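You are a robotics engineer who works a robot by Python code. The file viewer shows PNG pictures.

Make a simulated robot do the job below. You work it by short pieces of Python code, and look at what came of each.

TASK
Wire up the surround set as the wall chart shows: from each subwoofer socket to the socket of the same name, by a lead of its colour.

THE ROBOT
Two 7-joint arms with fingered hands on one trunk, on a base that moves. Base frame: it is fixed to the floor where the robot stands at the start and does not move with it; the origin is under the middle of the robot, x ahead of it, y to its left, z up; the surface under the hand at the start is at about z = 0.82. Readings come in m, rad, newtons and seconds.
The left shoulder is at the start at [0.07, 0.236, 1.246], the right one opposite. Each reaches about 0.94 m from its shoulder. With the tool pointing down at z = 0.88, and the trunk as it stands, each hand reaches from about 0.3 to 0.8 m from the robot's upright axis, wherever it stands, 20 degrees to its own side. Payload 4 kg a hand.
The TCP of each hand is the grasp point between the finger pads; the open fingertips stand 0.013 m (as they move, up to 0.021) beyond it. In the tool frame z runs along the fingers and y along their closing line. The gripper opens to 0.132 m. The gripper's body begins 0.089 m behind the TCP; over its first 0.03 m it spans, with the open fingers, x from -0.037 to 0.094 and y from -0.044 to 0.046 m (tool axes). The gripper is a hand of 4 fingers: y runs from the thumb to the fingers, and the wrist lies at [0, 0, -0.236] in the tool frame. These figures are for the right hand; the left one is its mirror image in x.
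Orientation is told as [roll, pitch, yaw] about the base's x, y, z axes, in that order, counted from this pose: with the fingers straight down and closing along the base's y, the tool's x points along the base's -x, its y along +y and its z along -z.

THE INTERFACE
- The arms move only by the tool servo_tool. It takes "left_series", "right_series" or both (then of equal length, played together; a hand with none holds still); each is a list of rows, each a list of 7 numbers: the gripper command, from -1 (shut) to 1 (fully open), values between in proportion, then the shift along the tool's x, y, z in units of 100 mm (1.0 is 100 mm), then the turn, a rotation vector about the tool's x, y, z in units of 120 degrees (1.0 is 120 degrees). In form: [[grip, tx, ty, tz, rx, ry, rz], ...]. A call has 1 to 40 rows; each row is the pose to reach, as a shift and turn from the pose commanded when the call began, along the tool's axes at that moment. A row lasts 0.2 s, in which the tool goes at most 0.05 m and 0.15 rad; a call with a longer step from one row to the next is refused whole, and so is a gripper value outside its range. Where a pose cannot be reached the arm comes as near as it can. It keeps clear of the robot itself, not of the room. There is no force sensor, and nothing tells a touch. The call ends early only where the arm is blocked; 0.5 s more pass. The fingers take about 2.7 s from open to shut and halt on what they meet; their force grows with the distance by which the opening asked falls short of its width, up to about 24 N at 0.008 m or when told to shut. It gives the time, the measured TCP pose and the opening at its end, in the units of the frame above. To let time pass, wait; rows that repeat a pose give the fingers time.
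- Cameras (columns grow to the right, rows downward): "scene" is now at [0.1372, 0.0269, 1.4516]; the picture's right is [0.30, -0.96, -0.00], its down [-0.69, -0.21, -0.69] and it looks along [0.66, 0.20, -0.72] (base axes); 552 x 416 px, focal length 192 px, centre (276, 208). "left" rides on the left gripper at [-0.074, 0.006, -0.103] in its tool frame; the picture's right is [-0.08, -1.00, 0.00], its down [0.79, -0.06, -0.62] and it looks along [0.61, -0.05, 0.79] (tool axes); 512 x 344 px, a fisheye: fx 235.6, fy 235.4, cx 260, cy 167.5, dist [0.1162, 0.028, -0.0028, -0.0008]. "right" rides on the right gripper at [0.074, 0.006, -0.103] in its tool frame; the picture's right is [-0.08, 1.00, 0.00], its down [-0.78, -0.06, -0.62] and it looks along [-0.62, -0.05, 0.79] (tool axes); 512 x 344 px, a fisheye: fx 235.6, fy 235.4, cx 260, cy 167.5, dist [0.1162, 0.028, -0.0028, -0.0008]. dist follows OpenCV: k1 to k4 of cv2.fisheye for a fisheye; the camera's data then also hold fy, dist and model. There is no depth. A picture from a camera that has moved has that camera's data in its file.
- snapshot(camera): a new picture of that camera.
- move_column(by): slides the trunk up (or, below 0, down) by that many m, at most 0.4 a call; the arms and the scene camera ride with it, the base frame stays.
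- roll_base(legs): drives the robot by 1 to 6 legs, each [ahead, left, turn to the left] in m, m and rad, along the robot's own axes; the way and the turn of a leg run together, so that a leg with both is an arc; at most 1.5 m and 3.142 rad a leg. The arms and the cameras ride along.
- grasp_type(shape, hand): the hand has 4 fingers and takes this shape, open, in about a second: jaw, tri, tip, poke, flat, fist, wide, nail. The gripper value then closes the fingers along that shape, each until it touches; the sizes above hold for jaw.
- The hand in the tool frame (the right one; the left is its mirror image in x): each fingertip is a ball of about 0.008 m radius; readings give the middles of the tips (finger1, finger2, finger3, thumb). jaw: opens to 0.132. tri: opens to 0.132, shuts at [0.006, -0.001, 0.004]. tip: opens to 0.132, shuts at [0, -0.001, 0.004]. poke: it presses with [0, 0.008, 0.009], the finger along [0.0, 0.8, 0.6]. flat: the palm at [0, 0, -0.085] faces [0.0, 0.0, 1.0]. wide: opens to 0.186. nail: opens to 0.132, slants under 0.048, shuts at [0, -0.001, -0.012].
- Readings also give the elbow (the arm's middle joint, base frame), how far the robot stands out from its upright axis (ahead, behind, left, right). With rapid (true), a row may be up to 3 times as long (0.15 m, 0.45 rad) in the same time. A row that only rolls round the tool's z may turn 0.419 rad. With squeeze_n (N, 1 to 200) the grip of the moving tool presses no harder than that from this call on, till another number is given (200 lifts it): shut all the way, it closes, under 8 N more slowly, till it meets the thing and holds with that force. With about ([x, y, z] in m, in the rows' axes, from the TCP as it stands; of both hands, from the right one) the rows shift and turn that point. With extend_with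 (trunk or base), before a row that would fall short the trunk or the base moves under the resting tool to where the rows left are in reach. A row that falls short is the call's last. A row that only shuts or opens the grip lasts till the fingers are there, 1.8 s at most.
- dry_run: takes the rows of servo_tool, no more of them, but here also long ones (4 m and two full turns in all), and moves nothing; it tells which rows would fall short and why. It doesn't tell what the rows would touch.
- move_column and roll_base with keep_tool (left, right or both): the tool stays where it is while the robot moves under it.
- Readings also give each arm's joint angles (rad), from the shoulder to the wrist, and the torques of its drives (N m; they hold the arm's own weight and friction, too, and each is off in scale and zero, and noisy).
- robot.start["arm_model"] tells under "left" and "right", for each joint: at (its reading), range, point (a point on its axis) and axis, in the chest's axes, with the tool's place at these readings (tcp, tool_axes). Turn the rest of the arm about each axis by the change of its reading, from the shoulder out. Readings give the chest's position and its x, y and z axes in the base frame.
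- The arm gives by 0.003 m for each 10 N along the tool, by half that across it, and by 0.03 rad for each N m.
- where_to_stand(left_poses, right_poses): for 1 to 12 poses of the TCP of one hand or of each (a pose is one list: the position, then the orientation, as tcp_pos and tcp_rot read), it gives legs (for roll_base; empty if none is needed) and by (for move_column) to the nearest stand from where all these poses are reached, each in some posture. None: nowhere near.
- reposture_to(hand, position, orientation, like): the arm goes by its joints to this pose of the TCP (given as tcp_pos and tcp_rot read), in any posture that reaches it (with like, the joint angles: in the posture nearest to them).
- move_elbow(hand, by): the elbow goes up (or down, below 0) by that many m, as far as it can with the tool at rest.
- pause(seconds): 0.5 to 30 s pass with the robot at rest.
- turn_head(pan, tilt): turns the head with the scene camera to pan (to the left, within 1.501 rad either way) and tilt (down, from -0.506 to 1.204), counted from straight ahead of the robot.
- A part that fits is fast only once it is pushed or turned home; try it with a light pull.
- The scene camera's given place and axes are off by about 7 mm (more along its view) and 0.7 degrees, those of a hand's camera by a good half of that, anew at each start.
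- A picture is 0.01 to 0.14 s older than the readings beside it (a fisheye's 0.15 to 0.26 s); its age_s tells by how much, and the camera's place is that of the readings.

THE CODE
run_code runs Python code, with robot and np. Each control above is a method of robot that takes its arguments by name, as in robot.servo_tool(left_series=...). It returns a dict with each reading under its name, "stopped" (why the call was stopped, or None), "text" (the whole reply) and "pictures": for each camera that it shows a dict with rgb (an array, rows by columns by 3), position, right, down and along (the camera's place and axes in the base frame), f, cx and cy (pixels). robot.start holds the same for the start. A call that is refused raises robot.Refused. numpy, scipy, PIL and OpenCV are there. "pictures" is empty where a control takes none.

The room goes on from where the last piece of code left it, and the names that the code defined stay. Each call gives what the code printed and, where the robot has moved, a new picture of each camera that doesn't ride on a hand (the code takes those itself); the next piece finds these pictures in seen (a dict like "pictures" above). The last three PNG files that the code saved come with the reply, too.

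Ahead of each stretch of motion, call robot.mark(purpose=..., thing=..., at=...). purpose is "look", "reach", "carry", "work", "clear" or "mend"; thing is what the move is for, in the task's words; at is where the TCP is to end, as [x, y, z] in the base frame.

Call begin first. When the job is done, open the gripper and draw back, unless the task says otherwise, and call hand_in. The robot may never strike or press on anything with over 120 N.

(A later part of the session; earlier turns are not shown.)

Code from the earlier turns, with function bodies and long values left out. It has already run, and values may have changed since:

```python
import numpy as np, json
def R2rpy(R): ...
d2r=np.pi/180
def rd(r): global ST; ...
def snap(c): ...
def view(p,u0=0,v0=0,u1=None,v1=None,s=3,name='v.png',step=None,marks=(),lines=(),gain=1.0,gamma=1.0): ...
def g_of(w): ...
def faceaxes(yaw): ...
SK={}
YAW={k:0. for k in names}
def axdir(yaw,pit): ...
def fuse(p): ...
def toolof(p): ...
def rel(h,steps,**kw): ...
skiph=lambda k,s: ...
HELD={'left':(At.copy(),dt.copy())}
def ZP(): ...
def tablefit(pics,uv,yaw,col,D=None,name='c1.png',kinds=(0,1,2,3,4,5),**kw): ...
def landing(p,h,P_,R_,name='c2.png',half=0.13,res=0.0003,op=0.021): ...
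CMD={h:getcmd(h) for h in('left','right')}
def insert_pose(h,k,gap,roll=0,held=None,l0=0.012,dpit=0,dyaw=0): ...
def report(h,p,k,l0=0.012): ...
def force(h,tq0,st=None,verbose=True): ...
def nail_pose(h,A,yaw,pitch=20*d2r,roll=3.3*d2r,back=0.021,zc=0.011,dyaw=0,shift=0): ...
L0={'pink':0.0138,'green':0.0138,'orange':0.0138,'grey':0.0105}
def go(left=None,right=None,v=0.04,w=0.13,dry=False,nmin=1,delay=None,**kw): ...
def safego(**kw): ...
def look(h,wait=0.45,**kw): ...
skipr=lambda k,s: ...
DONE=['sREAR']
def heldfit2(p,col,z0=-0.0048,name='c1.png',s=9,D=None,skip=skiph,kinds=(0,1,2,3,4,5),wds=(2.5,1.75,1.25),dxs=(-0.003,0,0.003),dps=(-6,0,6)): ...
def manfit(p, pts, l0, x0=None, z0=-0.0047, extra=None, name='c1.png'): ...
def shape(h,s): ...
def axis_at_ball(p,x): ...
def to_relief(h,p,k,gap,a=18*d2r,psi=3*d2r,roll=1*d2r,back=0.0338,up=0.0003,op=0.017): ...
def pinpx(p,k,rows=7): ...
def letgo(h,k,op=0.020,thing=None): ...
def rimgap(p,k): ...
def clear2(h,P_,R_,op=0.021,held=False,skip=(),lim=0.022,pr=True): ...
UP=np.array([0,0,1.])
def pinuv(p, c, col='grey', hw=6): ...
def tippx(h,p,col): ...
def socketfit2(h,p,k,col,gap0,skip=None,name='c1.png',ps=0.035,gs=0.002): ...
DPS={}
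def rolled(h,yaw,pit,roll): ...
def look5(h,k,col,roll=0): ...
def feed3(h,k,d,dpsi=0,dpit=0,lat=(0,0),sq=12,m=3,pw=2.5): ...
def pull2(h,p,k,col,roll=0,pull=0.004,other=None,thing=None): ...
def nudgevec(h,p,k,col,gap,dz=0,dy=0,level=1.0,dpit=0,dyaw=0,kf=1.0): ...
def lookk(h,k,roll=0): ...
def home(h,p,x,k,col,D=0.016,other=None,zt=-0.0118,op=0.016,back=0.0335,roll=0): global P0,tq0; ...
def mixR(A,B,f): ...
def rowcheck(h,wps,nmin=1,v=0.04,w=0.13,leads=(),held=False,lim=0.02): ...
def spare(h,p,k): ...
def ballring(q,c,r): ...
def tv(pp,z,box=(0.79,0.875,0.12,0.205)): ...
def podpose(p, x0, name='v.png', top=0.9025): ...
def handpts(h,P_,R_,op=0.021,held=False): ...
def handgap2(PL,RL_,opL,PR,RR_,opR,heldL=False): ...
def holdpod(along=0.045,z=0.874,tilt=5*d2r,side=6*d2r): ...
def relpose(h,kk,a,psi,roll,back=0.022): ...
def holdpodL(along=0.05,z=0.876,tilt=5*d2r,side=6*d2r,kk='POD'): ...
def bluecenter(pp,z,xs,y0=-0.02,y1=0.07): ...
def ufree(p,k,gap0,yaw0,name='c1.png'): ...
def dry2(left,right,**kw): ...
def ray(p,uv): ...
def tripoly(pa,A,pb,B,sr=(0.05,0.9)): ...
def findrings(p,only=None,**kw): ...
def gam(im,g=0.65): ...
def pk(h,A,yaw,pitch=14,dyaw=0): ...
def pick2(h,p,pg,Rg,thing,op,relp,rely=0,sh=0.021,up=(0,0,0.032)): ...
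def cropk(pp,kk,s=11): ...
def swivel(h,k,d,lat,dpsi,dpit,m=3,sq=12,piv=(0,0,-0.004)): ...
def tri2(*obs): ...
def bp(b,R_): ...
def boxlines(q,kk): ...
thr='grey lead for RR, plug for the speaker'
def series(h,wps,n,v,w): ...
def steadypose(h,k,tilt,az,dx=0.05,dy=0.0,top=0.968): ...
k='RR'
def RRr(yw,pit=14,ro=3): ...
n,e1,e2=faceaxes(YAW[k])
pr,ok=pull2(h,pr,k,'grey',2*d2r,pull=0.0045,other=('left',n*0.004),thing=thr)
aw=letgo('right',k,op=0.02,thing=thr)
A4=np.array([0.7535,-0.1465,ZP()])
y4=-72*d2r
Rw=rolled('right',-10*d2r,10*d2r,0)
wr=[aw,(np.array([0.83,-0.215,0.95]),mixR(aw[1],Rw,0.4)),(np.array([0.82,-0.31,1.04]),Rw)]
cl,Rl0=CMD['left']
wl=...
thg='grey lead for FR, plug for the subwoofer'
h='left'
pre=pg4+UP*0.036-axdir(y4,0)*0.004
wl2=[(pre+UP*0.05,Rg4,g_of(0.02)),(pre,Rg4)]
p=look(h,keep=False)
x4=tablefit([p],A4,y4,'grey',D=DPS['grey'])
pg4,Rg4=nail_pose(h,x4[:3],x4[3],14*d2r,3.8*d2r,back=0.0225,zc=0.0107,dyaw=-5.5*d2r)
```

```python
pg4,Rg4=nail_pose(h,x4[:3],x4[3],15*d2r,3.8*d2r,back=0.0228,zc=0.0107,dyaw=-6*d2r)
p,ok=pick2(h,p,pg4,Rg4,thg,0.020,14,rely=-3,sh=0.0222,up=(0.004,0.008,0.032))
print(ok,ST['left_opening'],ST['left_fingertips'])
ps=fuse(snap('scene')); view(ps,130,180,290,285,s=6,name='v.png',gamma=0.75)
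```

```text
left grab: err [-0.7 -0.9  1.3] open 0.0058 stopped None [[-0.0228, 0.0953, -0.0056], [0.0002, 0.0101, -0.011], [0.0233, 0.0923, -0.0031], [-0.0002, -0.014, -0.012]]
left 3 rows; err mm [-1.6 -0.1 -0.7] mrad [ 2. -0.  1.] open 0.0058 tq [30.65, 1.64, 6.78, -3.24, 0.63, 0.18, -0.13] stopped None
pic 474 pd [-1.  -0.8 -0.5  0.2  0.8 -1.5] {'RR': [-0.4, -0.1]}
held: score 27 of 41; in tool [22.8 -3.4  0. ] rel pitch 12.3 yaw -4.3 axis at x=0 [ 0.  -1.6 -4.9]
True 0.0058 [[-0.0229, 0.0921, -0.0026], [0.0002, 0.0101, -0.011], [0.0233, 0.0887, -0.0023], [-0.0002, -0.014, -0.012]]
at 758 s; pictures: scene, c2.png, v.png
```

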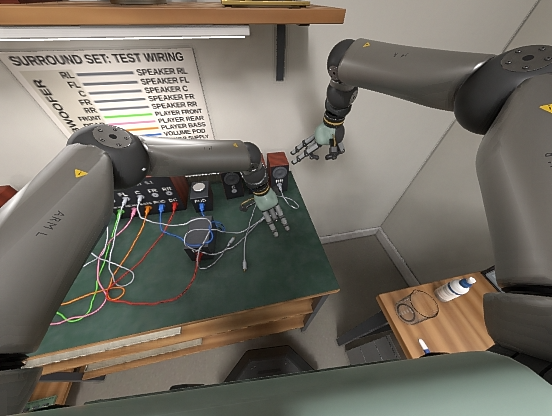

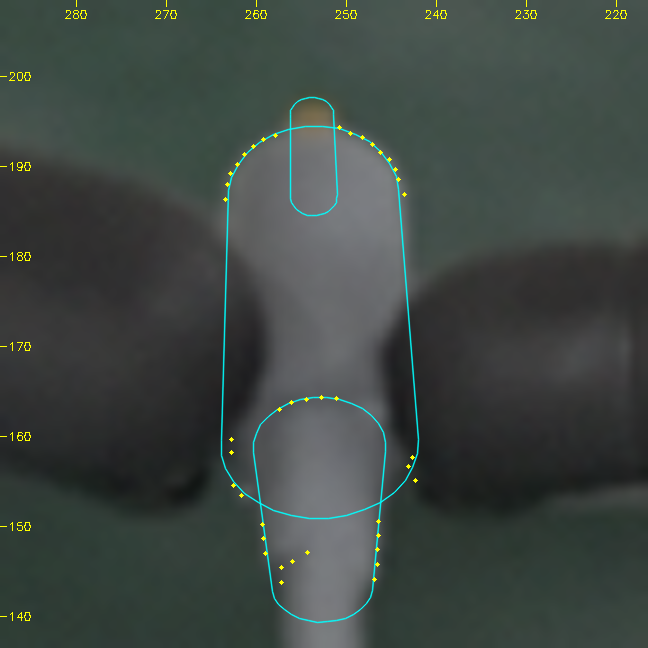

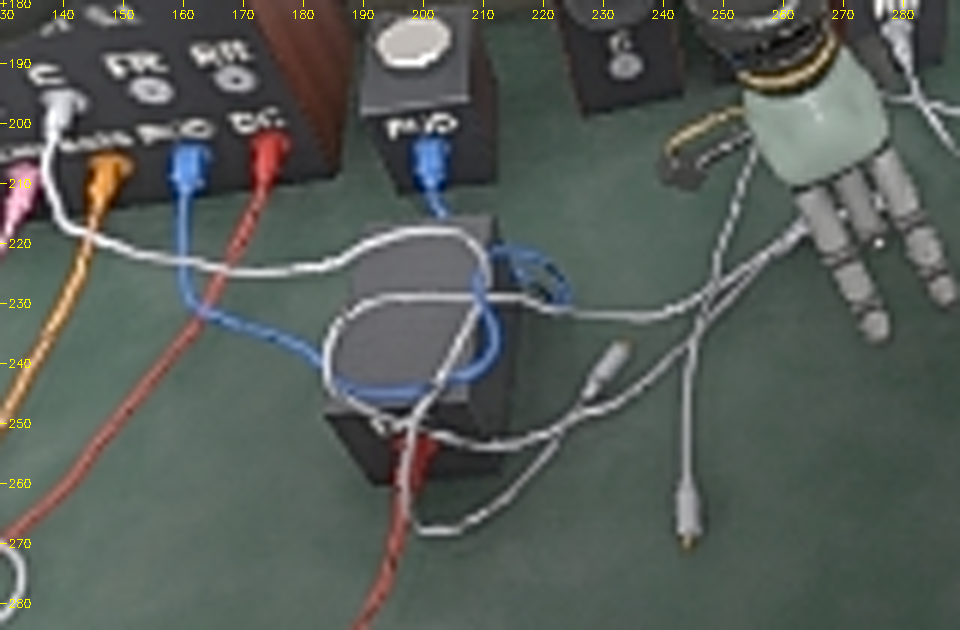

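```python
k='sFR'
def RLl(yw,pit=14,ro=3): return rolled('left',yw*d2r,pit*d2r,ro*d2r)
wl=[(np.array([0.77,-0.085,0.925]),RLl(-68,24)),(np.array([0.805,0.02,1.02]),RLl(-40,38)),(np.array([0.815,0.14,1.055]),RLl(5,42)),(np.array([0.795,0.27,1.035]),RLl(38,36)),(np.array([0.765,0.375,0.995]),RLl(45,26))]
rowcheck(h,wl,held=True,lim=0.04,v=0.025,w=0.11)
Pp,Rp=insert_pose(h,k,0.008,roll=-2*d2r,l0=L0['grey'])
r=go(left=wl,dry=True,v=0.025,w=0.11)
if 'every row is in reach' in r['text']:
    robot.mark(purpose='carry',thing=thg,at=[float(a) for a in Pp])
    safego(left=wl[:4],v=0.025,w=0.11,squeeze_n=5)
    p=look(h,keep=False); heldfit2(p,'grey',name='c2.png',D=DPS['grey'],dps=(-10,-5,0)); print(ST['left_opening'])
    ps=fuse(snap('scene')); view(ps,110,150,290,285,s=6,name='v.png',gamma=0.75)
```

```text
left 29 rows {'sBASS': (31.0, 'f3', 27)}
29 rows; every row is in reach
left
24 rows; every row is in reach
left
left 24 rows; err mm [ 2.1  1.7 -1.3] mrad [ 0.  6. -3.] open 0.0055 tq [25.32, -1.97, 7.81, -3.49, -0.14, -0.47, -0.11] stopped None
pic 476 pd [-1.1 -0.2  0.3  1.4  0.7  1.2] {'FL': [0.8, 0.1], 'sBASS': [0.0, -0.0], 'sC': [-0.0, 0.1], 'sFL': [0.0, 0.3], 'sPOD': [-0.0, -0.1], 'sRL': [-0.0, 0.3], 'sRR': [-0.1, -0.2]}
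held: score 31 of 48; in tool [22.9 -3.2 -0.1] rel pitch 12.0 yaw -3.7 axis at x=0 [ 0.  -1.7 -5. ]
0.0055
at 763 s; pictures: scene, c2.png, v.png
```

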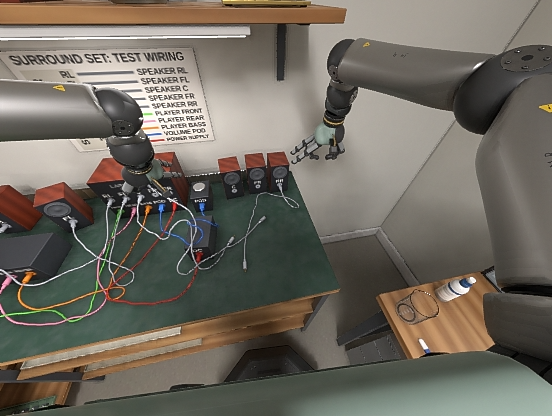

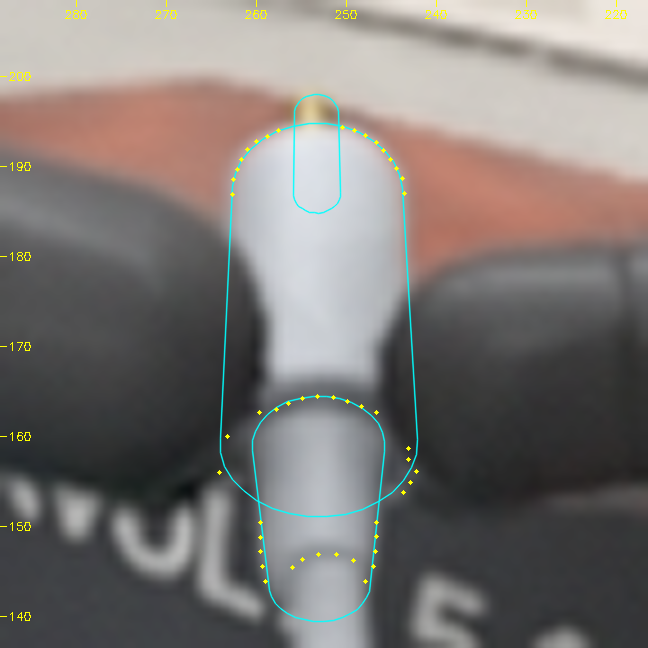

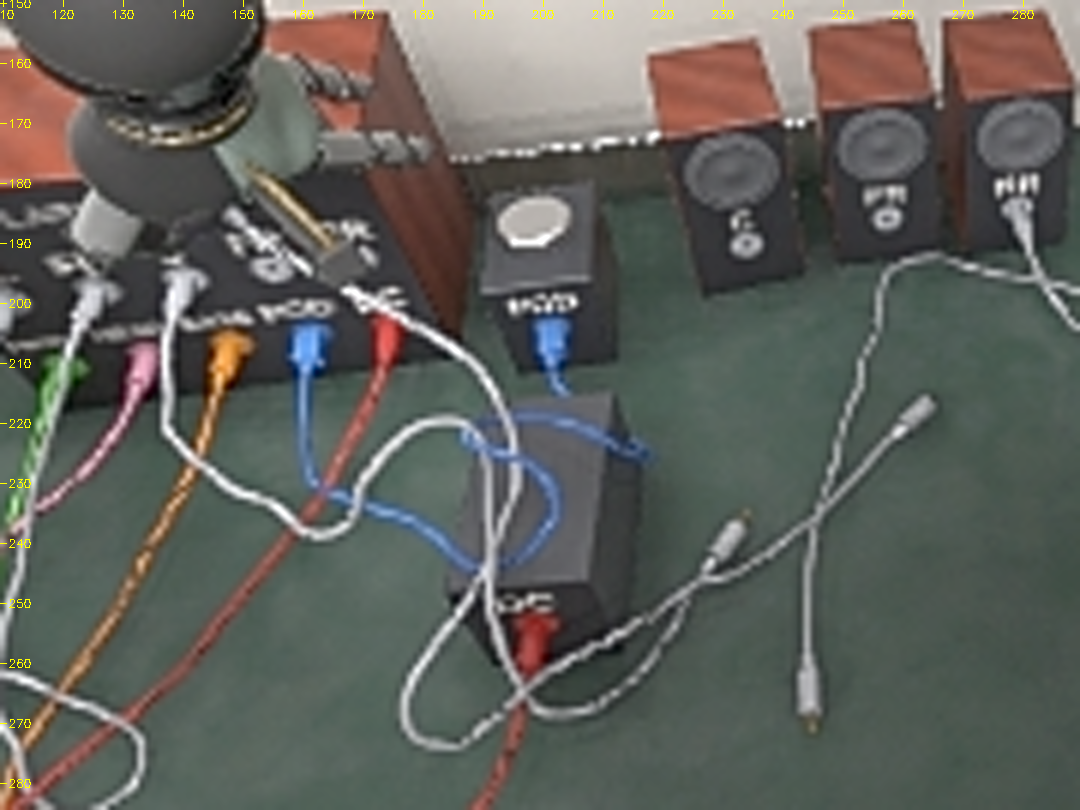

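```python
Pp,Rp=insert_pose(h,k,0.009,roll=-1*d2r,l0=L0['grey'],dyaw=-0.5*d2r); print(Pp,R2rpy(Rp)/d2r); clear2(h,Pp,Rp,0.006,True)
wl=[(np.array([0.775,0.35,0.995]),RLl(38,27)),(np.array([0.80,0.335,0.96]),RLl(14,19,1)),(Pp+np.array([-0.012,0.002,0.008]),mixR(Rp,RLl(14,19,1),0.2)),(Pp,Rp)]
GC=np.array([[0.835,0.362,0.924],[0.80,0.36,0.92],[0.77,0.35,0.90],[0.74,0.32,0.88]])
rowcheck(h,wl,held=True,leads=[GC],lim=0.03,v=0.022,w=0.1)
safego(left=wl,v=0.022,w=0.1,squeeze_n=5)
p=lookk(h,k,-1*d2r); heldfit2(p,'grey',name='c1.png',D=DPS['grey']); report(h,p,k,L0['grey']); print(ST['left_opening']); spare(h,p,k)
ps=fuse(snap('scene')); view(ps,110,150,290,285,s=6,name='v.png',gamma=0.75)
```

```text
[0.83068947 0.31082429 0.91942084] [ -1.41909029  11.87319239 175.67136776]
clear plug sC thD 13 | sBASS f3D 21
left 14 rows {'lead0': (14.1, 'thD', 13), 'sBASS': (21.0, 'f3D', 13), 'plug sC': (13.0, 'thD', 13), 'POD': (29.0, 'f3', 13)}
14 rows; every row is in reach
left
left 14 rows; err mm [ 1.5 -0.1 -0.7] mrad [-4. -1. -4.] open 0.0044 tq [27.53, -1.29, 8.42, -3.09, 0.42, 0.04, -0.18] stopped None
pic 478 ring [252.7 204.6] n 60 others ['C', 'sBASS', 'sREAR', 'sRL', 'sRR'] pd [-0.8  0.3 -0.2  0.2  0.1  1.1] dist 161.3 by size 162.6
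held: score 27 of 44; in tool [21.5 -2.4 -2.4] rel pitch 6.2 yaw -1.2 axis at x=0 [ 0.  -1.9 -4.7]
tip - socket mm: depth -10.4 left -0.5 up 1.5 | axis yaw -3.3 pitch 5.8
0.0044
spare tips [[-23.2, 89.5, -1.7], [23.3, 88.7, -2.3]] front gap mm [62.8 17.5] world [[0.802, 0.224, 0.913], [0.847, 0.221, 0.923]]
at 767 s; pictures: scene, c1.png, v.png
```

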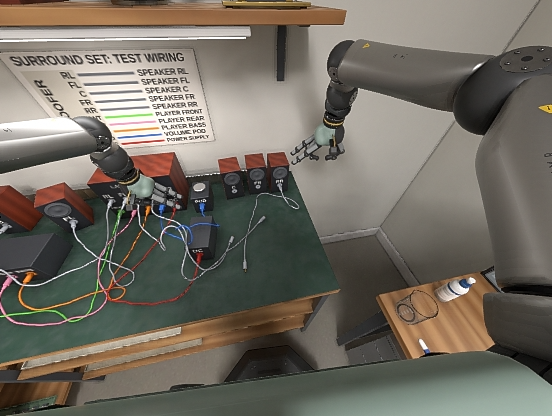

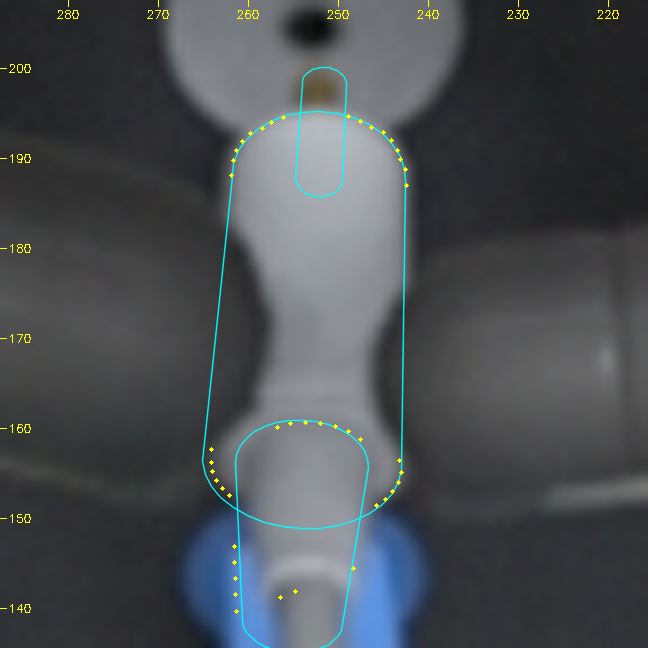

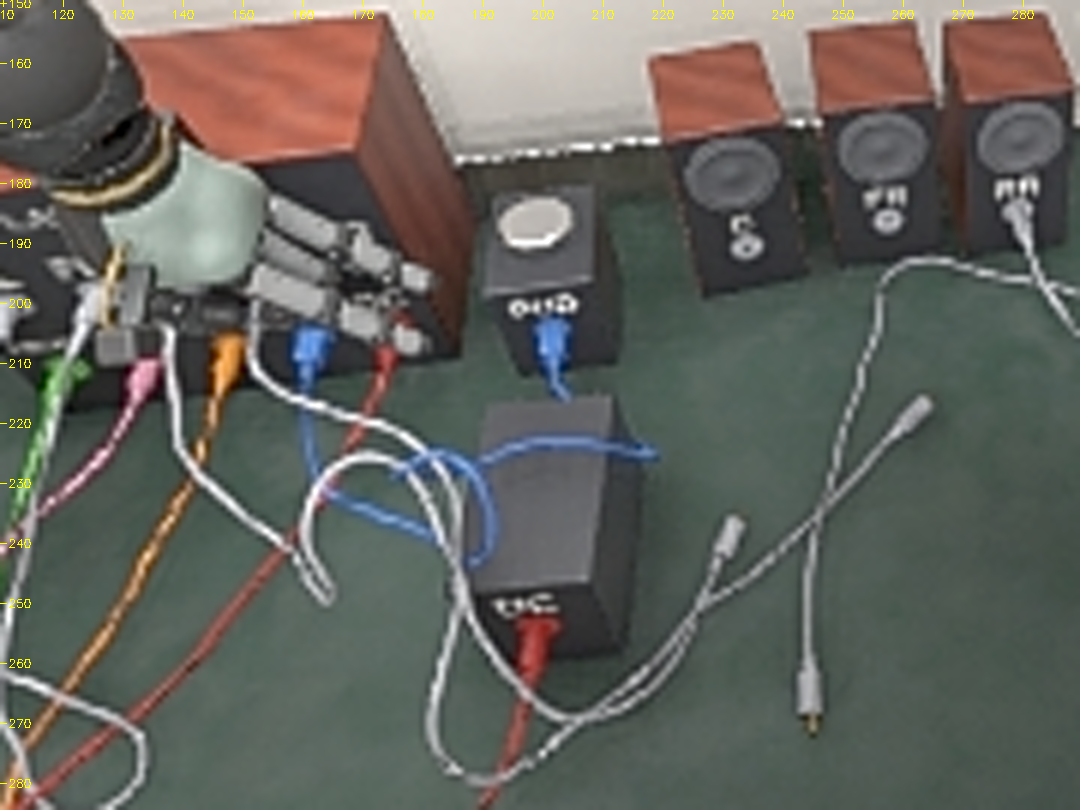

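```python
view(p,232,130,272,215,s=12,name='c2.png',gamma=0.6,gain=1.2,step=5)
H0=HELD[h]
for L_,R__ in(((264.2,156),(242.8,155.5)),):
    xx=manfit(p,{'front':(252.3,195.1),'rel':(253.2,161.0),'tip':(252.3,198.0),'L':L_,'R':R__},0.0102,z0=-0.0047)
report(h,p,k,L0['grey'])
```

```text
res [ 0.   0.   0.2 -0.  -0.1 -0.   0.7  0.2 -0.8  0.1  0.2] sd [0.5 0.2 0.4] [0.6 0.7]
in tool [21.6 -2.7 -2.2] rel pitch 6.5 yaw -2.4
tip - socket mm: depth -10.2 left -0.1 up 1.3 | axis yaw -2.1 pitch 5.5
at 767 s; pictures: c2.png
```

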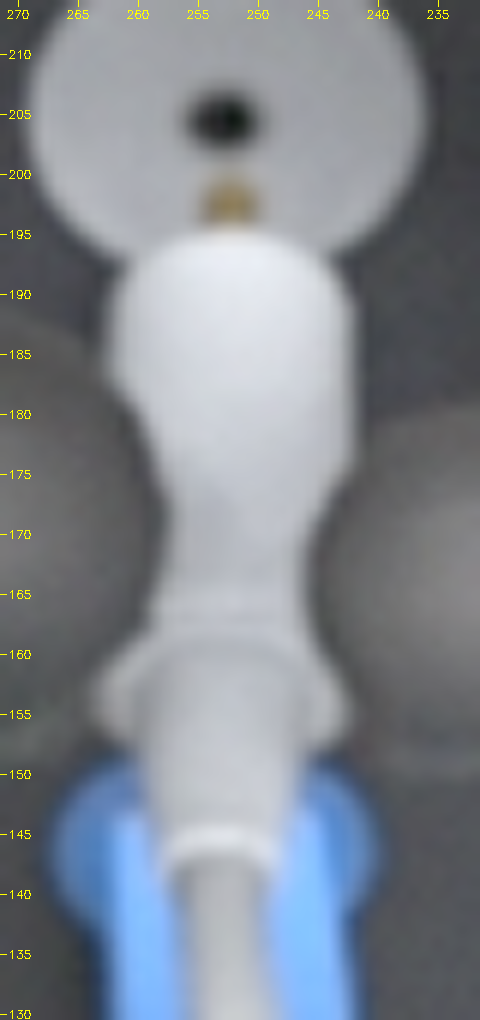

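```python
robot.mark(purpose='work',thing=thg,at=[float(a) for a in insert_pose(h,k,-0.005,roll=-1*d2r,l0=L0['grey'])[0]])
n,e1,e2=faceaxes(YAW[k])
sh,rv=nudgevec(h,p,k,'grey',0.002,dz=0.0005,dyaw=-1.2*d2r,dpit=0.7*d2r)
rel(h,[(-1,sh*0.3,rv*0.4),(-1,sh*0.7,rv*0.8),(-1,sh,rv)],squeeze_n=9)
p=look5(h,k,'grey',-1*d2r); pinpx(p,k); print(tippx(h,p,'grey'),pinuv(p,tippx(h,p,'grey'))); clear2(h,*toolof(p),0.005,False)
```

```text
nudge [ 7.7 -0.4  1.8] [0.1 4.8 0.9]
left 3 rows; err mm [ 0.5  0.2 -1.2] mrad [-1. -1. -3.] open 0.0044 tq [29.28, -1.51, 6.79, -2.7, 0.39, -0.13, -0.09] stopped None
pic 480 ring [252.2 199.4] n 60 others ['C', 'sBASS', 'sREAR', 'sRL'] pd [-0.8 -0.4 -0.1 -0.1 -0.1  0.4] dist 154.5 by size 155.8
tip - socket mm: depth -2.5 left 0.0 up 0.8 | axis yaw -1.1 pitch 0.6
hole [252.2 199.3] cols from 258
203 [82 82 83 83 82 79 82 85 89 93 95 95 97]
202 [84 84 81 75 69 65 65 72 81 89 95 97 96]
201 [87 83 74 57 41 35 36 45 61 78 91 97 98]
200 [89 83 64 38 19 24 32 39 50 68 86 97 99]
199 [ 88  81  59  29  20  36  46  49  49  60  82  98 101]
198 [ 86  83  63  39  28  42  49  50  48  58  81  99 103]
197 [ 87  85  77  59  47  49  50  49  48  59  82  99 104]
196 [ 88  88  85  80  76  72  71  68  63  70  88 102 105]
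195 [ 88  88  93  99 104 109 111 111 105 102 102 106 106]
194 [ 89  98 108 116 122 126 128 130 126 123 119 113 107]
[252.2516905  197.99625751] [251.36 198.26   7.84]
clear sBASS f3DP3 12 | plug sC thD 14
at 769 s; pictures: scene, c2.png
```

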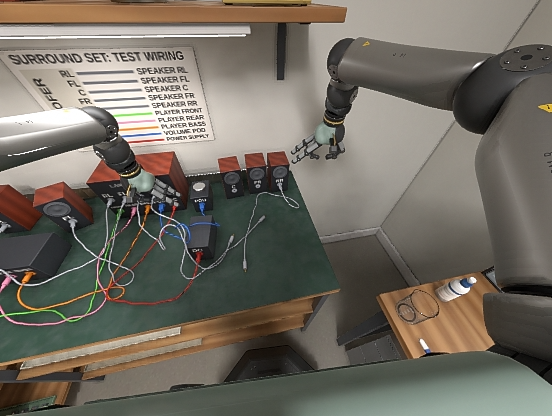

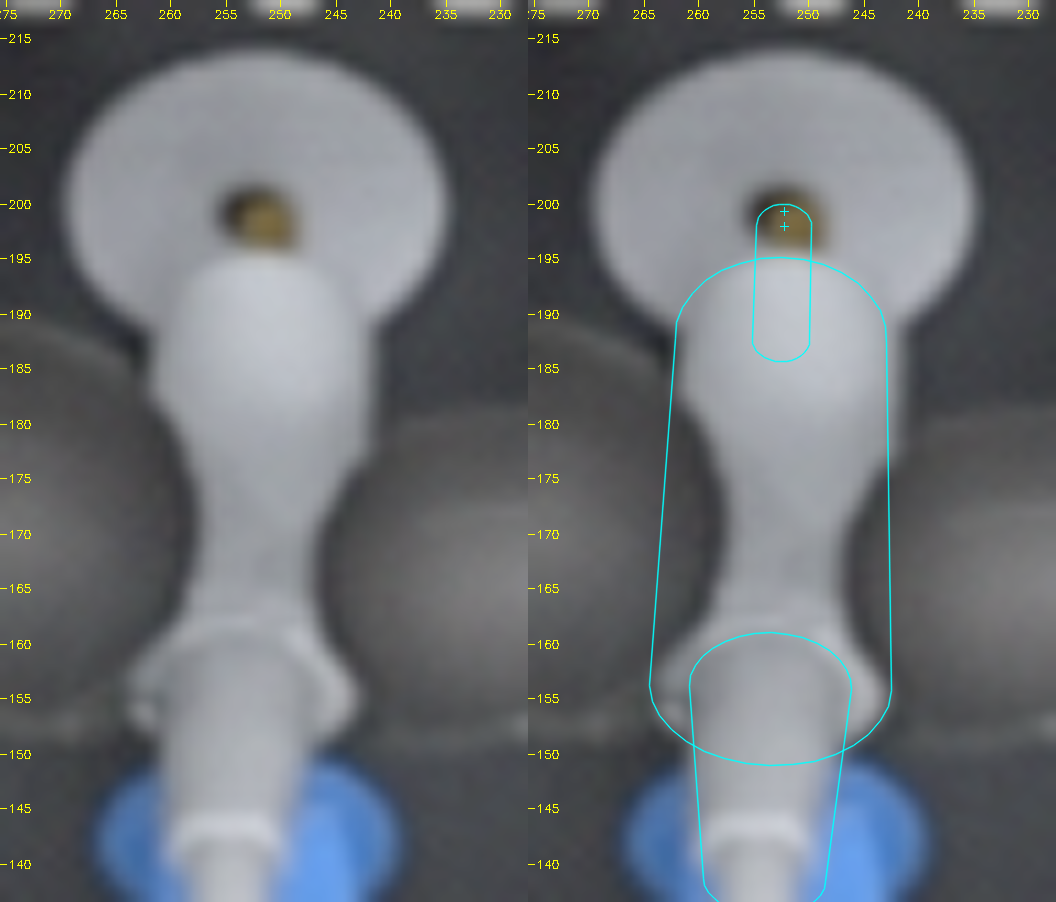

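```python
tq0=ST['left_joint torques']
d=n*0.0019-e1*0.0002-e2*0.001; rv=np.array([0,0,1.4*d2r])
rel(h,[(-1,d*0.5,rv*0.5),(-1,d,rv)],squeeze_n=9)
p=look5(h,k,'grey',-1*d2r); pinpx(p,k); print(tippx(h,p,'grey'),pinuv(p,tippx(h,p,'grey'))); force(h,tq0)
```

```text
left 2 rows; err mm [ 1.8  0.3 -1.1] mrad [-0.  3.  1.] open 0.0044 tq [29.5, -1.34, 7.24, -3.17, 0.56, 0.0, -0.17] stopped None
pic 481 ring [250.7 199.2] n 60 others ['sBASS', 'sDC', 'sREAR', 'sRL'] pd [-0.9 -0.  -0.2  0.6  0.5 -0.6] dist 151.3 by size 153.2
tip - socket mm: depth 0.0 left 1.0 up -1.0 | axis yaw 0.4 pitch 0.4
hole [250.7 199.2] cols from 257
203 [81 82 80 79 82 82 82 83 85 88 90 93 95]
202 [81 81 80 78 74 70 69 72 77 83 90 94 96]
201 [84 83 78 68 56 42 44 46 56 72 85 92 96]
200 [84 83 73 55 36 34 36 35 40 57 78 90 95]
199 [83 80 68 49 36 42 47 41 37 48 71 89 97]
198 [84 82 71 55 44 46 49 45 40 50 71 89 98]
197 [85 84 78 64 51 49 50 45 46 62 81 93 98]
196 [83 86 84 78 69 68 67 63 63 76 88 96 99]
195 [ 85  92  98 101 105 108 107 102  98  97  99  99 100]
194 [ 96 106 114 118 121 123 125 122 121 117 111 105 103]
[252.24911597 198.00943137] [250.87 198.29   8.52]
force on world N [ 0.2 -0.6  0.7] res [-0.25  0.5   0.03 -0.52  0.01  0.05 -0.08]
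at 770 s; pictures: scene, c2.png
```

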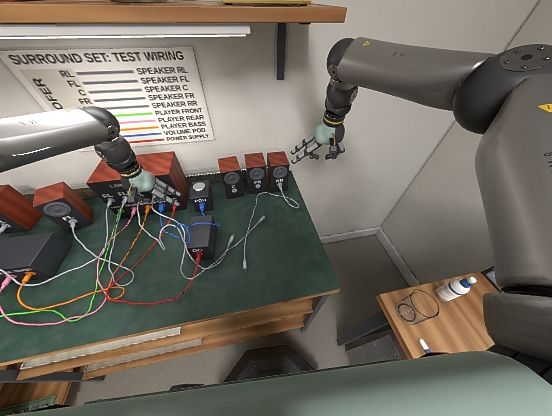

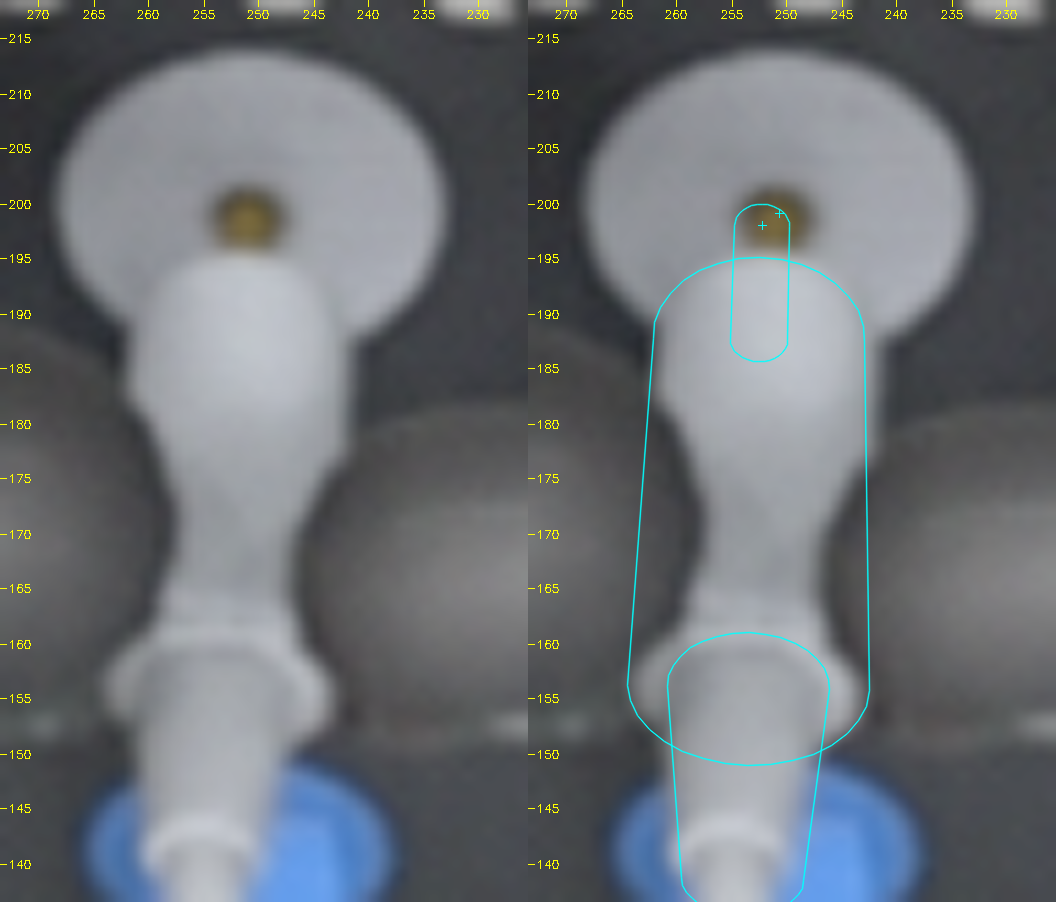

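```python
P0=toolof(p)[0]
feed3(h,k,0.0045,lat=(-0.0003,0.0003),sq=9,m=4)
p=look5(h,k,'grey',-1*d2r); pinpx(p,k); force(h,tq0); print('travel',((toolof(p)[0]-P0)*1000).round(1))
```

```text
left 4 rows; err mm [ 0.1  0.4 -1.6] mrad [-0.  3.  1.] open 0.0045 tq [31.01, -1.64, 7.58, -3.0, 1.03, -0.22, -0.1] stopped None
pic 482 ring [251.7 194. ] n 60 others ['sBASS', 'sDC', 'sREAR', 'sRL'] pd [-0.2 -0.2  0.7  0.6 -0.3 -0.8] dist 149.1 by size 150.6
tip - socket mm: depth 3.8 left 0.4 up 0.2 | axis yaw 0.4 pitch 0.4
hole [251.7 194. ] cols from 258
197 [73 74 74 75 72 69 67 72 78 83 86 88 89]
196 [74 73 69 61 52 46 46 49 60 70 81 90 90]
195 [73 70 64 47 32 33 37 33 33 52 74 86 89]
194 [73 69 58 44 35 36 40 34 31 44 67 82 89]
193 [72 68 56 45 41 42 43 36 38 51 70 82 89]
192 [72 71 65 60 57 57 57 51 53 65 77 85 90]
191 [77 81 83 86 88 88 87 84 84 87 90 88 91]
190 [ 89  96 105 108 112 115 116 114 112 111 105  99  96]
189 [102 108 113 115 119 121 123 124 123 123 118 112 104]
188 [107 111 113 116 119 120 123 125 126 124 124 119 114]
force on world N [ 1.8 -0.6  1.4] res [ 0.31  0.48 -0.19  0.06  0.02  0.02 -0.01]
travel [ 3.8 -0.6  1.2]
at 771 s; pictures: scene, c2.png
```

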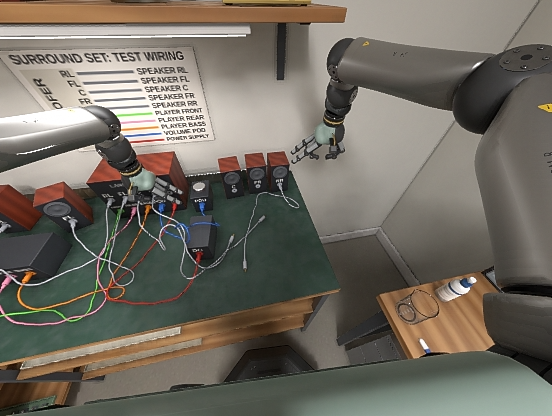

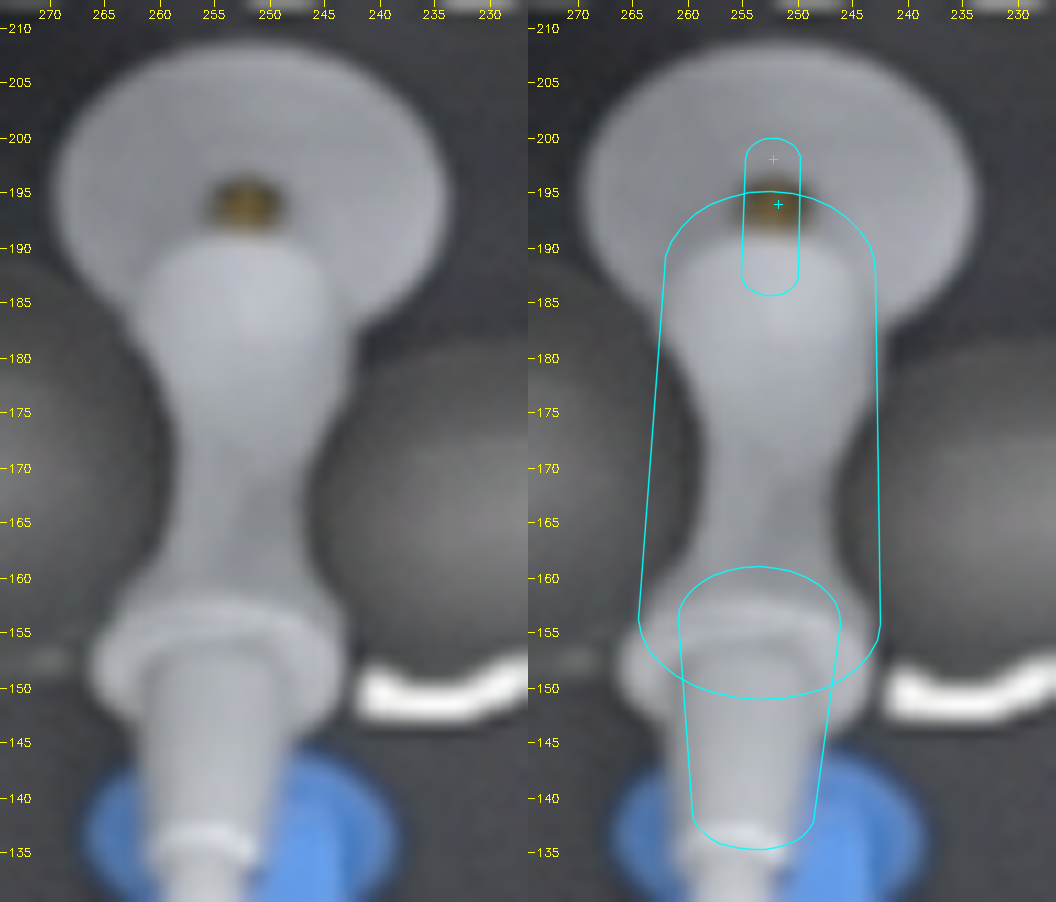

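```python
HELD[h]=(np.array([0.0178,-0.0015,-0.003]),np.array([0.995,0.0,0.09]))
xx=manfit(p,{'front':(252.6,191.2),'rel':(255.0,154.6),'L':(266.0,152),'R':(243.3,151.5)},0.0102,z0=-0.0047,extra=lambda x:(lambda e:(e-(e@axdir(x[3],x[4]))*axdir(x[3],x[4]))/0.0006)(SK[k]-x[:3]))
report(h,p,k,L0['grey']); print(ST['left_fingertips']); clear2(h,*toolof(p),0.005,False)
x,sc=socketfit2(h,p,k,'grey',0.009,skip=skiph,name='c1.png',ps=0.12); axis_at_ball(p,x)
```

```text
res [-0.2 -0.6 -0.8  0.8 -0.1 -0.6  0.5 -1.   0.3  0.  -0.5 -0.8] sd [0.5 0.3 0.3] [0.6 1. ]
in tool [17.6 -2.6 -2.8] rel pitch 5.8 yaw -1.4
tip - socket mm: depth -0.2 left 0.3 up 0.5 | axis yaw -0.6 pitch 1.1
[[-0.0232, 0.0874, -0.0001], [0.0005, 0.0091, -0.0112], [0.0231, 0.0884, -0.0017], [0.0009, -0.0135, -0.0119]]
clear sBASS f3DP3 3 | plug sC thD 12
socket fit: score 22 of 39, gap 9.0 mm, yaw 0.0 pitch 3.8
axis at ball plane [ 0.  -1.8 -2.6] ball behind shoulder 19.5
at 771 s; pictures: c1.png
```

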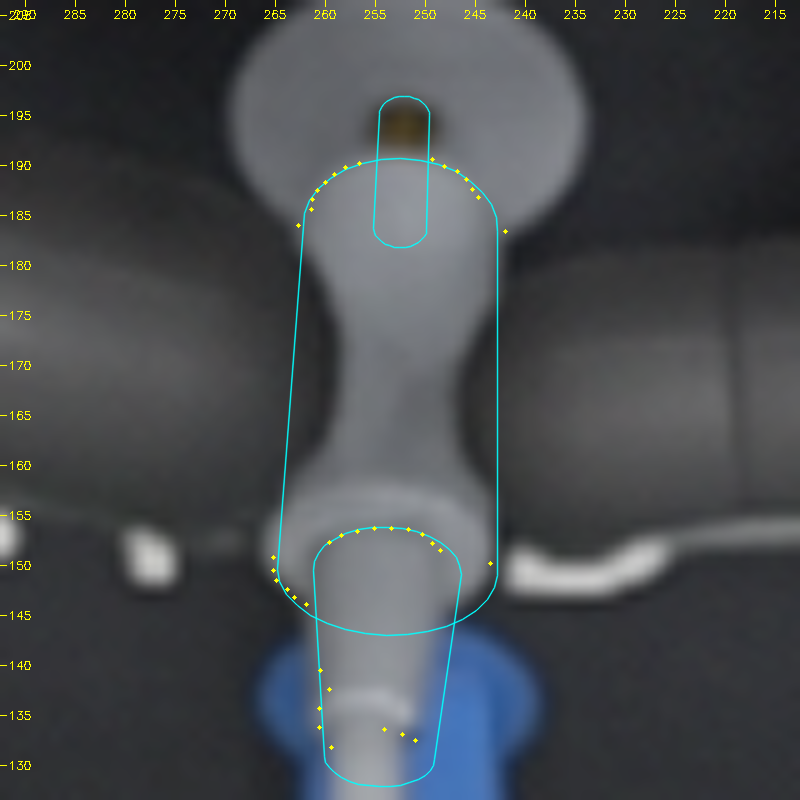

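```python
rel(h,[(-1,(0,0,0))],squeeze_n=15); print(ST['left_fingertips'])
feed3(h,k,0.003,lat=(-0.0002,0.0),dpsi=1.2*d2r,dpit=1.5*d2r,sq=15,m=3,pw=1.5)
p=look5(h,k,'grey',-1*d2r); pinpx(p,k); force(h,tq0); print('travel',((toolof(p)[0]-P0)*1000).round(1)); print(ST['left_fingertips']); clear2(h,*toolof(p),0.005,False)
```

```text
left 1 rows; err mm [ 0.2  0.4 -1.6] mrad [-2.  3.  1.] open 0.0042 tq [30.53, -1.09, 7.57, -3.25, 1.03, 0.03, -0.14] stopped None
[[-0.0225, 0.0888, -0.0003], [0.0005, 0.0091, -0.0112], [0.0225, 0.0888, -0.0004], [0.0009, -0.0135, -0.0119]]
left 3 rows; err mm [-0.   1.4 -0.5] mrad [-8.  1. -0.] open 0.004 tq [31.84, -2.42, 8.68, -3.8, 1.74, -0.2, -0.2] stopped None
pic 483 ring [252.  192.2] n 60 others ['sBASS', 'sDC', 'sREAR', 'sRL'] pd [-1.  -0.1 -0.1  0.4  0.9 -0.3] dist 147.9 by size 148.5
tip - socket mm: depth 1.4 left 0.2 up 0.6 | axis yaw -1.9 pitch 2.6
hole [252.  192.2] cols from 258
196 [85 86 87 90 89 87 88 91 93 95 96 97 98]
195 [84 84 84 81 77 73 73 77 82 89 94 95 98]
194 [86 83 76 63 48 41 43 44 54 73 90 95 99]
193 [ 84  77  63  48  38  39  41  34  32  57  80  92 100]
192 [86 79 65 56 58 66 66 53 41 53 74 89 97]
191 [ 94  95  93  94  99 103 103  96  84  85  89  93  97]
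190 [107 116 123 129 133 135 136 135 129 122 115 107 103]
189 [121 128 133 137 138 142 143 144 144 143 136 125 115]
188 [126 129 133 136 140 141 143 144 145 144 141 136 128]
187 [126 130 132 137 139 141 144 145 144 145 142 138 133]
force on world N [ 3.7 -1.7  2.4] res [-0.02  0.54 -0.18 -0.59  0.02  0.07 -0.11]
travel [ 5.5 -0.1  0.6]
[[-0.0231, 0.0793, 0.004], [0.0005, 0.0091, -0.0112], [0.0233, 0.0889, -0.0015], [0.0009, -0.0135, -0.0119]]
clear sBASS f3DP3 4 | plug sC thD 10
at 773 s; pictures: scene, c2.png
```

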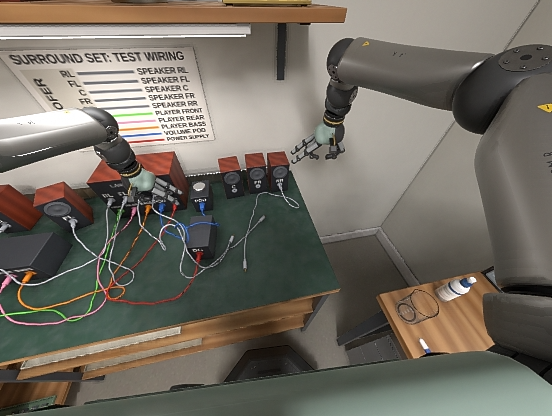

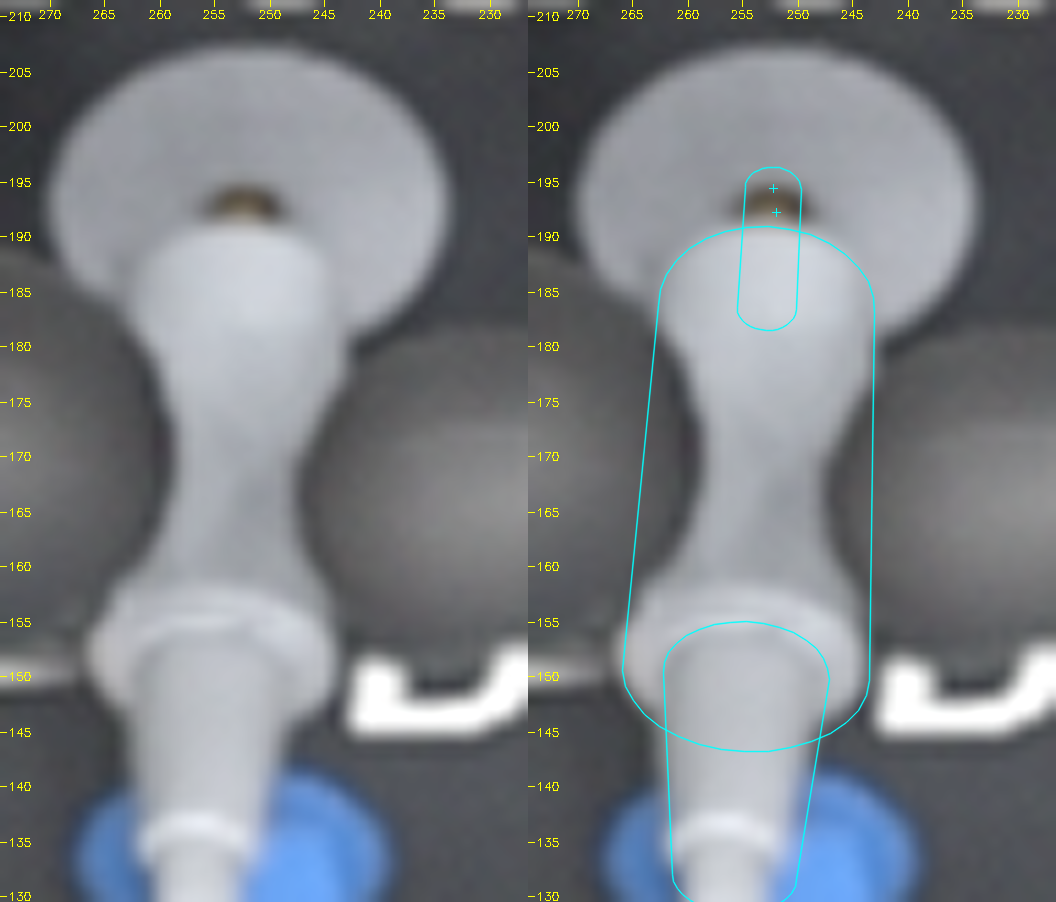

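```python
feed3(h,k,0.0028,lat=(-0.0006,0.0002),dpsi=0.4*d2r,dpit=0.5*d2r,sq=15,m=2,pw=1.5)
p=look5(h,k,'grey',-1*d2r); pinpx(p,k); force(h,tq0); print('travel',((toolof(p)[0]-P0)*1000).round(1)); clear2(h,*toolof(p),0.005,False)
```

```text
left 2 rows; err mm [-1.4  1.  -1. ] mrad [-1.  4.  4.] open 0.0037 tq [31.54, -2.73, 8.84, -2.84, 1.95, -0.05, -0.22] stopped None
pic 484 ring [253.1 189.2] n 58 others ['sBASS', 'sDC', 'sFL', 'sREAR', 'sRL'] pd [-0.3  0.2 -0.8  0.4  0.5 -0.9] dist 145.9 by size 147.0
tip - socket mm: depth 4.2 left -0.6 up 0.9 | axis yaw -2.2 pitch 3.0
hole [253.1 189.2] cols from 259
193 [83 83 83 83 80 79 79 78 80 80 83 86 87]
192 [81 81 78 71 64 59 62 64 72 77 82 85 87]
191 [81 78 68 52 40 40 42 44 52 63 77 83 87]
190 [80 74 55 36 30 38 42 34 31 52 70 81 85]
189 [76 70 55 45 54 63 66 58 42 50 66 77 85]
188 [ 80  81  78  83  93  99 101  97  80  74  76  82  87]
187 [ 95 102 108 115 119 124 127 128 122 118 110 103  94]
186 [106 111 117 120 123 126 130 131 132 132 128 118 106]
185 [109 113 117 119 122 126 128 130 133 132 130 125 115]
184 [108 113 117 119 121 123 128 132 132 131 130 125 120]
force on world N [ 4.  -2.7  1.3] res [ 0.24  0.74 -0.16 -0.03  0.03  0.04 -0.13]
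travel [ 8.3 -0.7  0.7]
clear sBASS f3DP3 3 | plug sC thD 10
at 774 s; pictures: scene, c2.png
```

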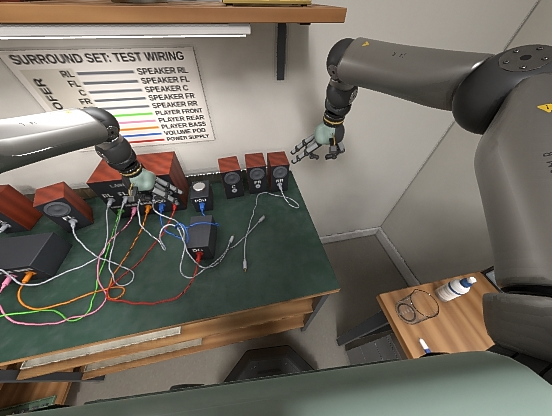

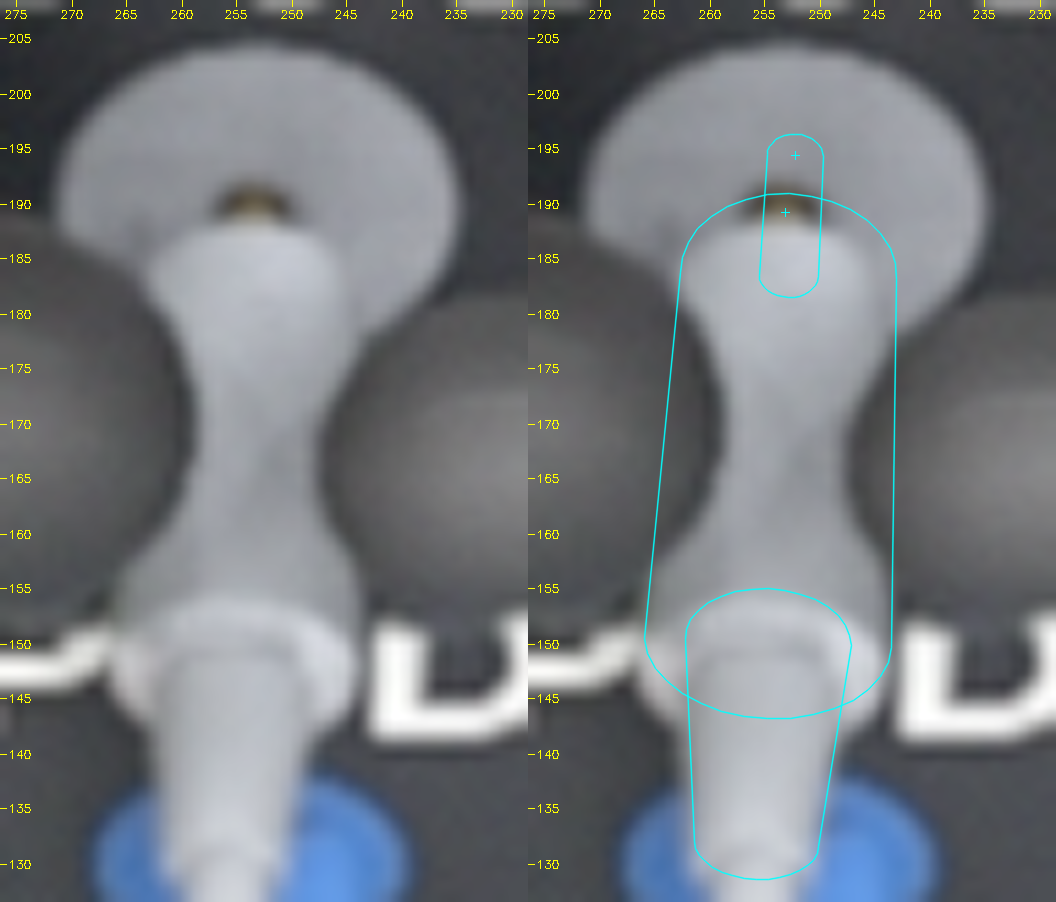

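```python
to_relief(h,p,k,0.0065,a=16*d2r,psi=3*d2r,roll=0*d2r,op=0.016)
p=lookk(h,k,0); x,sc=socketfit2(h,p,k,'grey',0.0065,name='c1.png',ps=0.06); axis_at_ball(p,x); print(ST['left_opening'])
```

```text
left 4 rows; err mm [ 0.7 -0.4 -2.1] mrad [-7.  4. -7.] open 0.0154 tq [26.99, -1.51, 8.37, -2.47, 0.52, -0.02, -0.18] stopped None
pic 485 ring [250.  206.2] n 60 others ['C', 'sBASS', 'sDC', 'sFRONT', 'sREAR', 'sRL'] pd [-0.6  0.3 -0.   0.7 -0.1  0.8] dist 156.4 by size 158.4
socket fit: score 56 of 73, gap 7.2 mm, yaw 1.4 pitch 4.3
axis at ball plane [ 0.   1.5 -9.8] ball behind shoulder 32.8
0.0154
at 775 s; pictures: scene, c1.png
```

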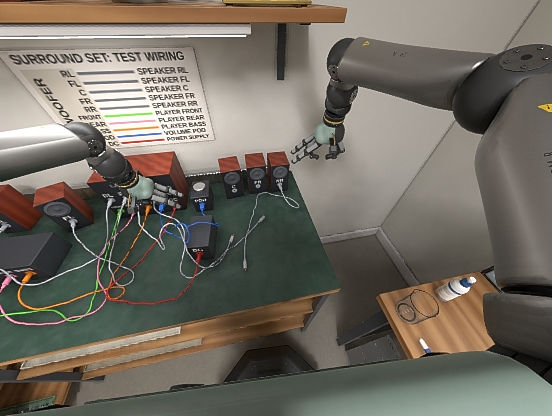

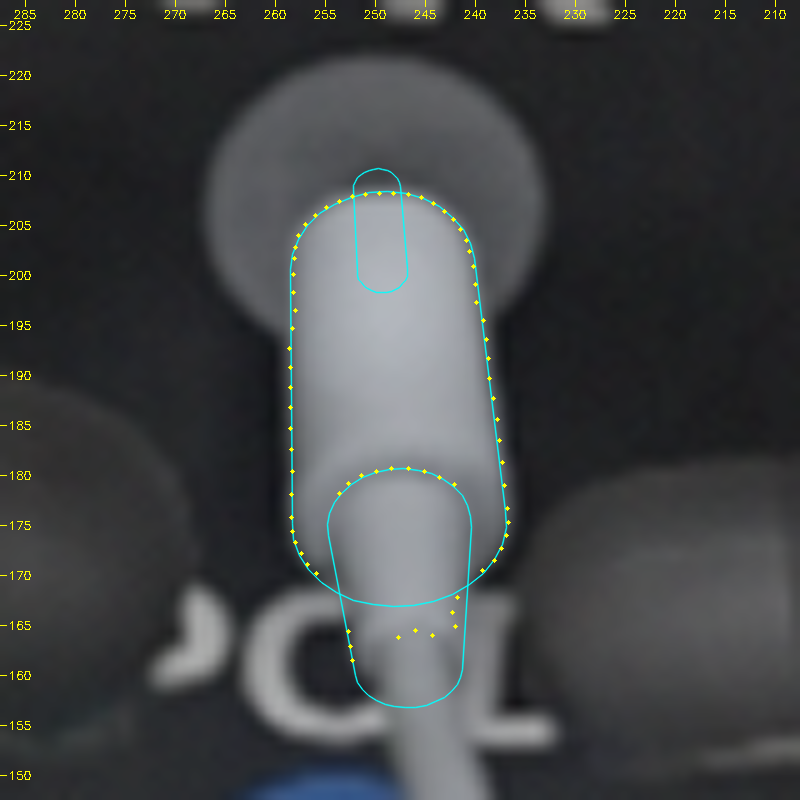

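```python
p,ok=home(h,p,x,k,'grey',D=0.0185); print(ok); clear2(h,*toolof(p),0.003,False)
```

```text
axis at ball plane [ 0.   1.5 -9.8] ball behind shoulder 32.8
shift [-0.6 -1.1 -1.3]
left 2 rows; err mm [ 1.9 -0.4 -1. ] mrad [-6.  7. -4.] open 0.0008 tq [27.38, -0.9, 8.45, -2.17, 0.71, -0.06, -0.06] stopped None
pic 486 ring [252.3 207.4] n 60 others ['C', 'sBASS', 'sDC', 'sFRONT', 'sREAR', 'sRL'] pd [-1.1  0.2 -0.5  0.1  0.6 -0.1] dist 156.4 by size 157.6
socket fit: score 38 of 48, gap 6.3 mm, yaw 0.5 pitch 2.5
axis at ball plane [  0.   -0.9 -11.4] ball behind shoulder 34.0
back to axis [-0.   0.7  1. ]
left 6 rows; err mm [-6.4  0.1 -2.5] open 0.0015 stopped None
force on world N [19.1  1.9  2.3] res [ 0.91  0.29 -0.86 -1.45  0.05  0.16 -0.03]
pic 487 ring [249.8 201.4] n 59 others ['sBASS', 'sDC', 'sFRONT', 'sREAR', 'sRL'] pd [-2.   1.   0.4  0.1  1.1  1.3] dist 148.0 by size 149.0
socket fit: score 32 of 46, gap 0.9 mm, yaw -1.6 pitch -0.4
axis at ball plane [  0.   -0.7 -13.5] ball behind shoulder 30.2
from v 201 [171 169 168 165 165 165 160 125  76  53  56  58  65  70  74  75  66  44  25  21  21  27  35  37]
travel [ 9.1  1.6 -0.4] ball from face 31.1
True
clear plug sC thD 7 | sBASS f3DP3 11
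at 779 s; pictures: scene, v.png, c1.png
```

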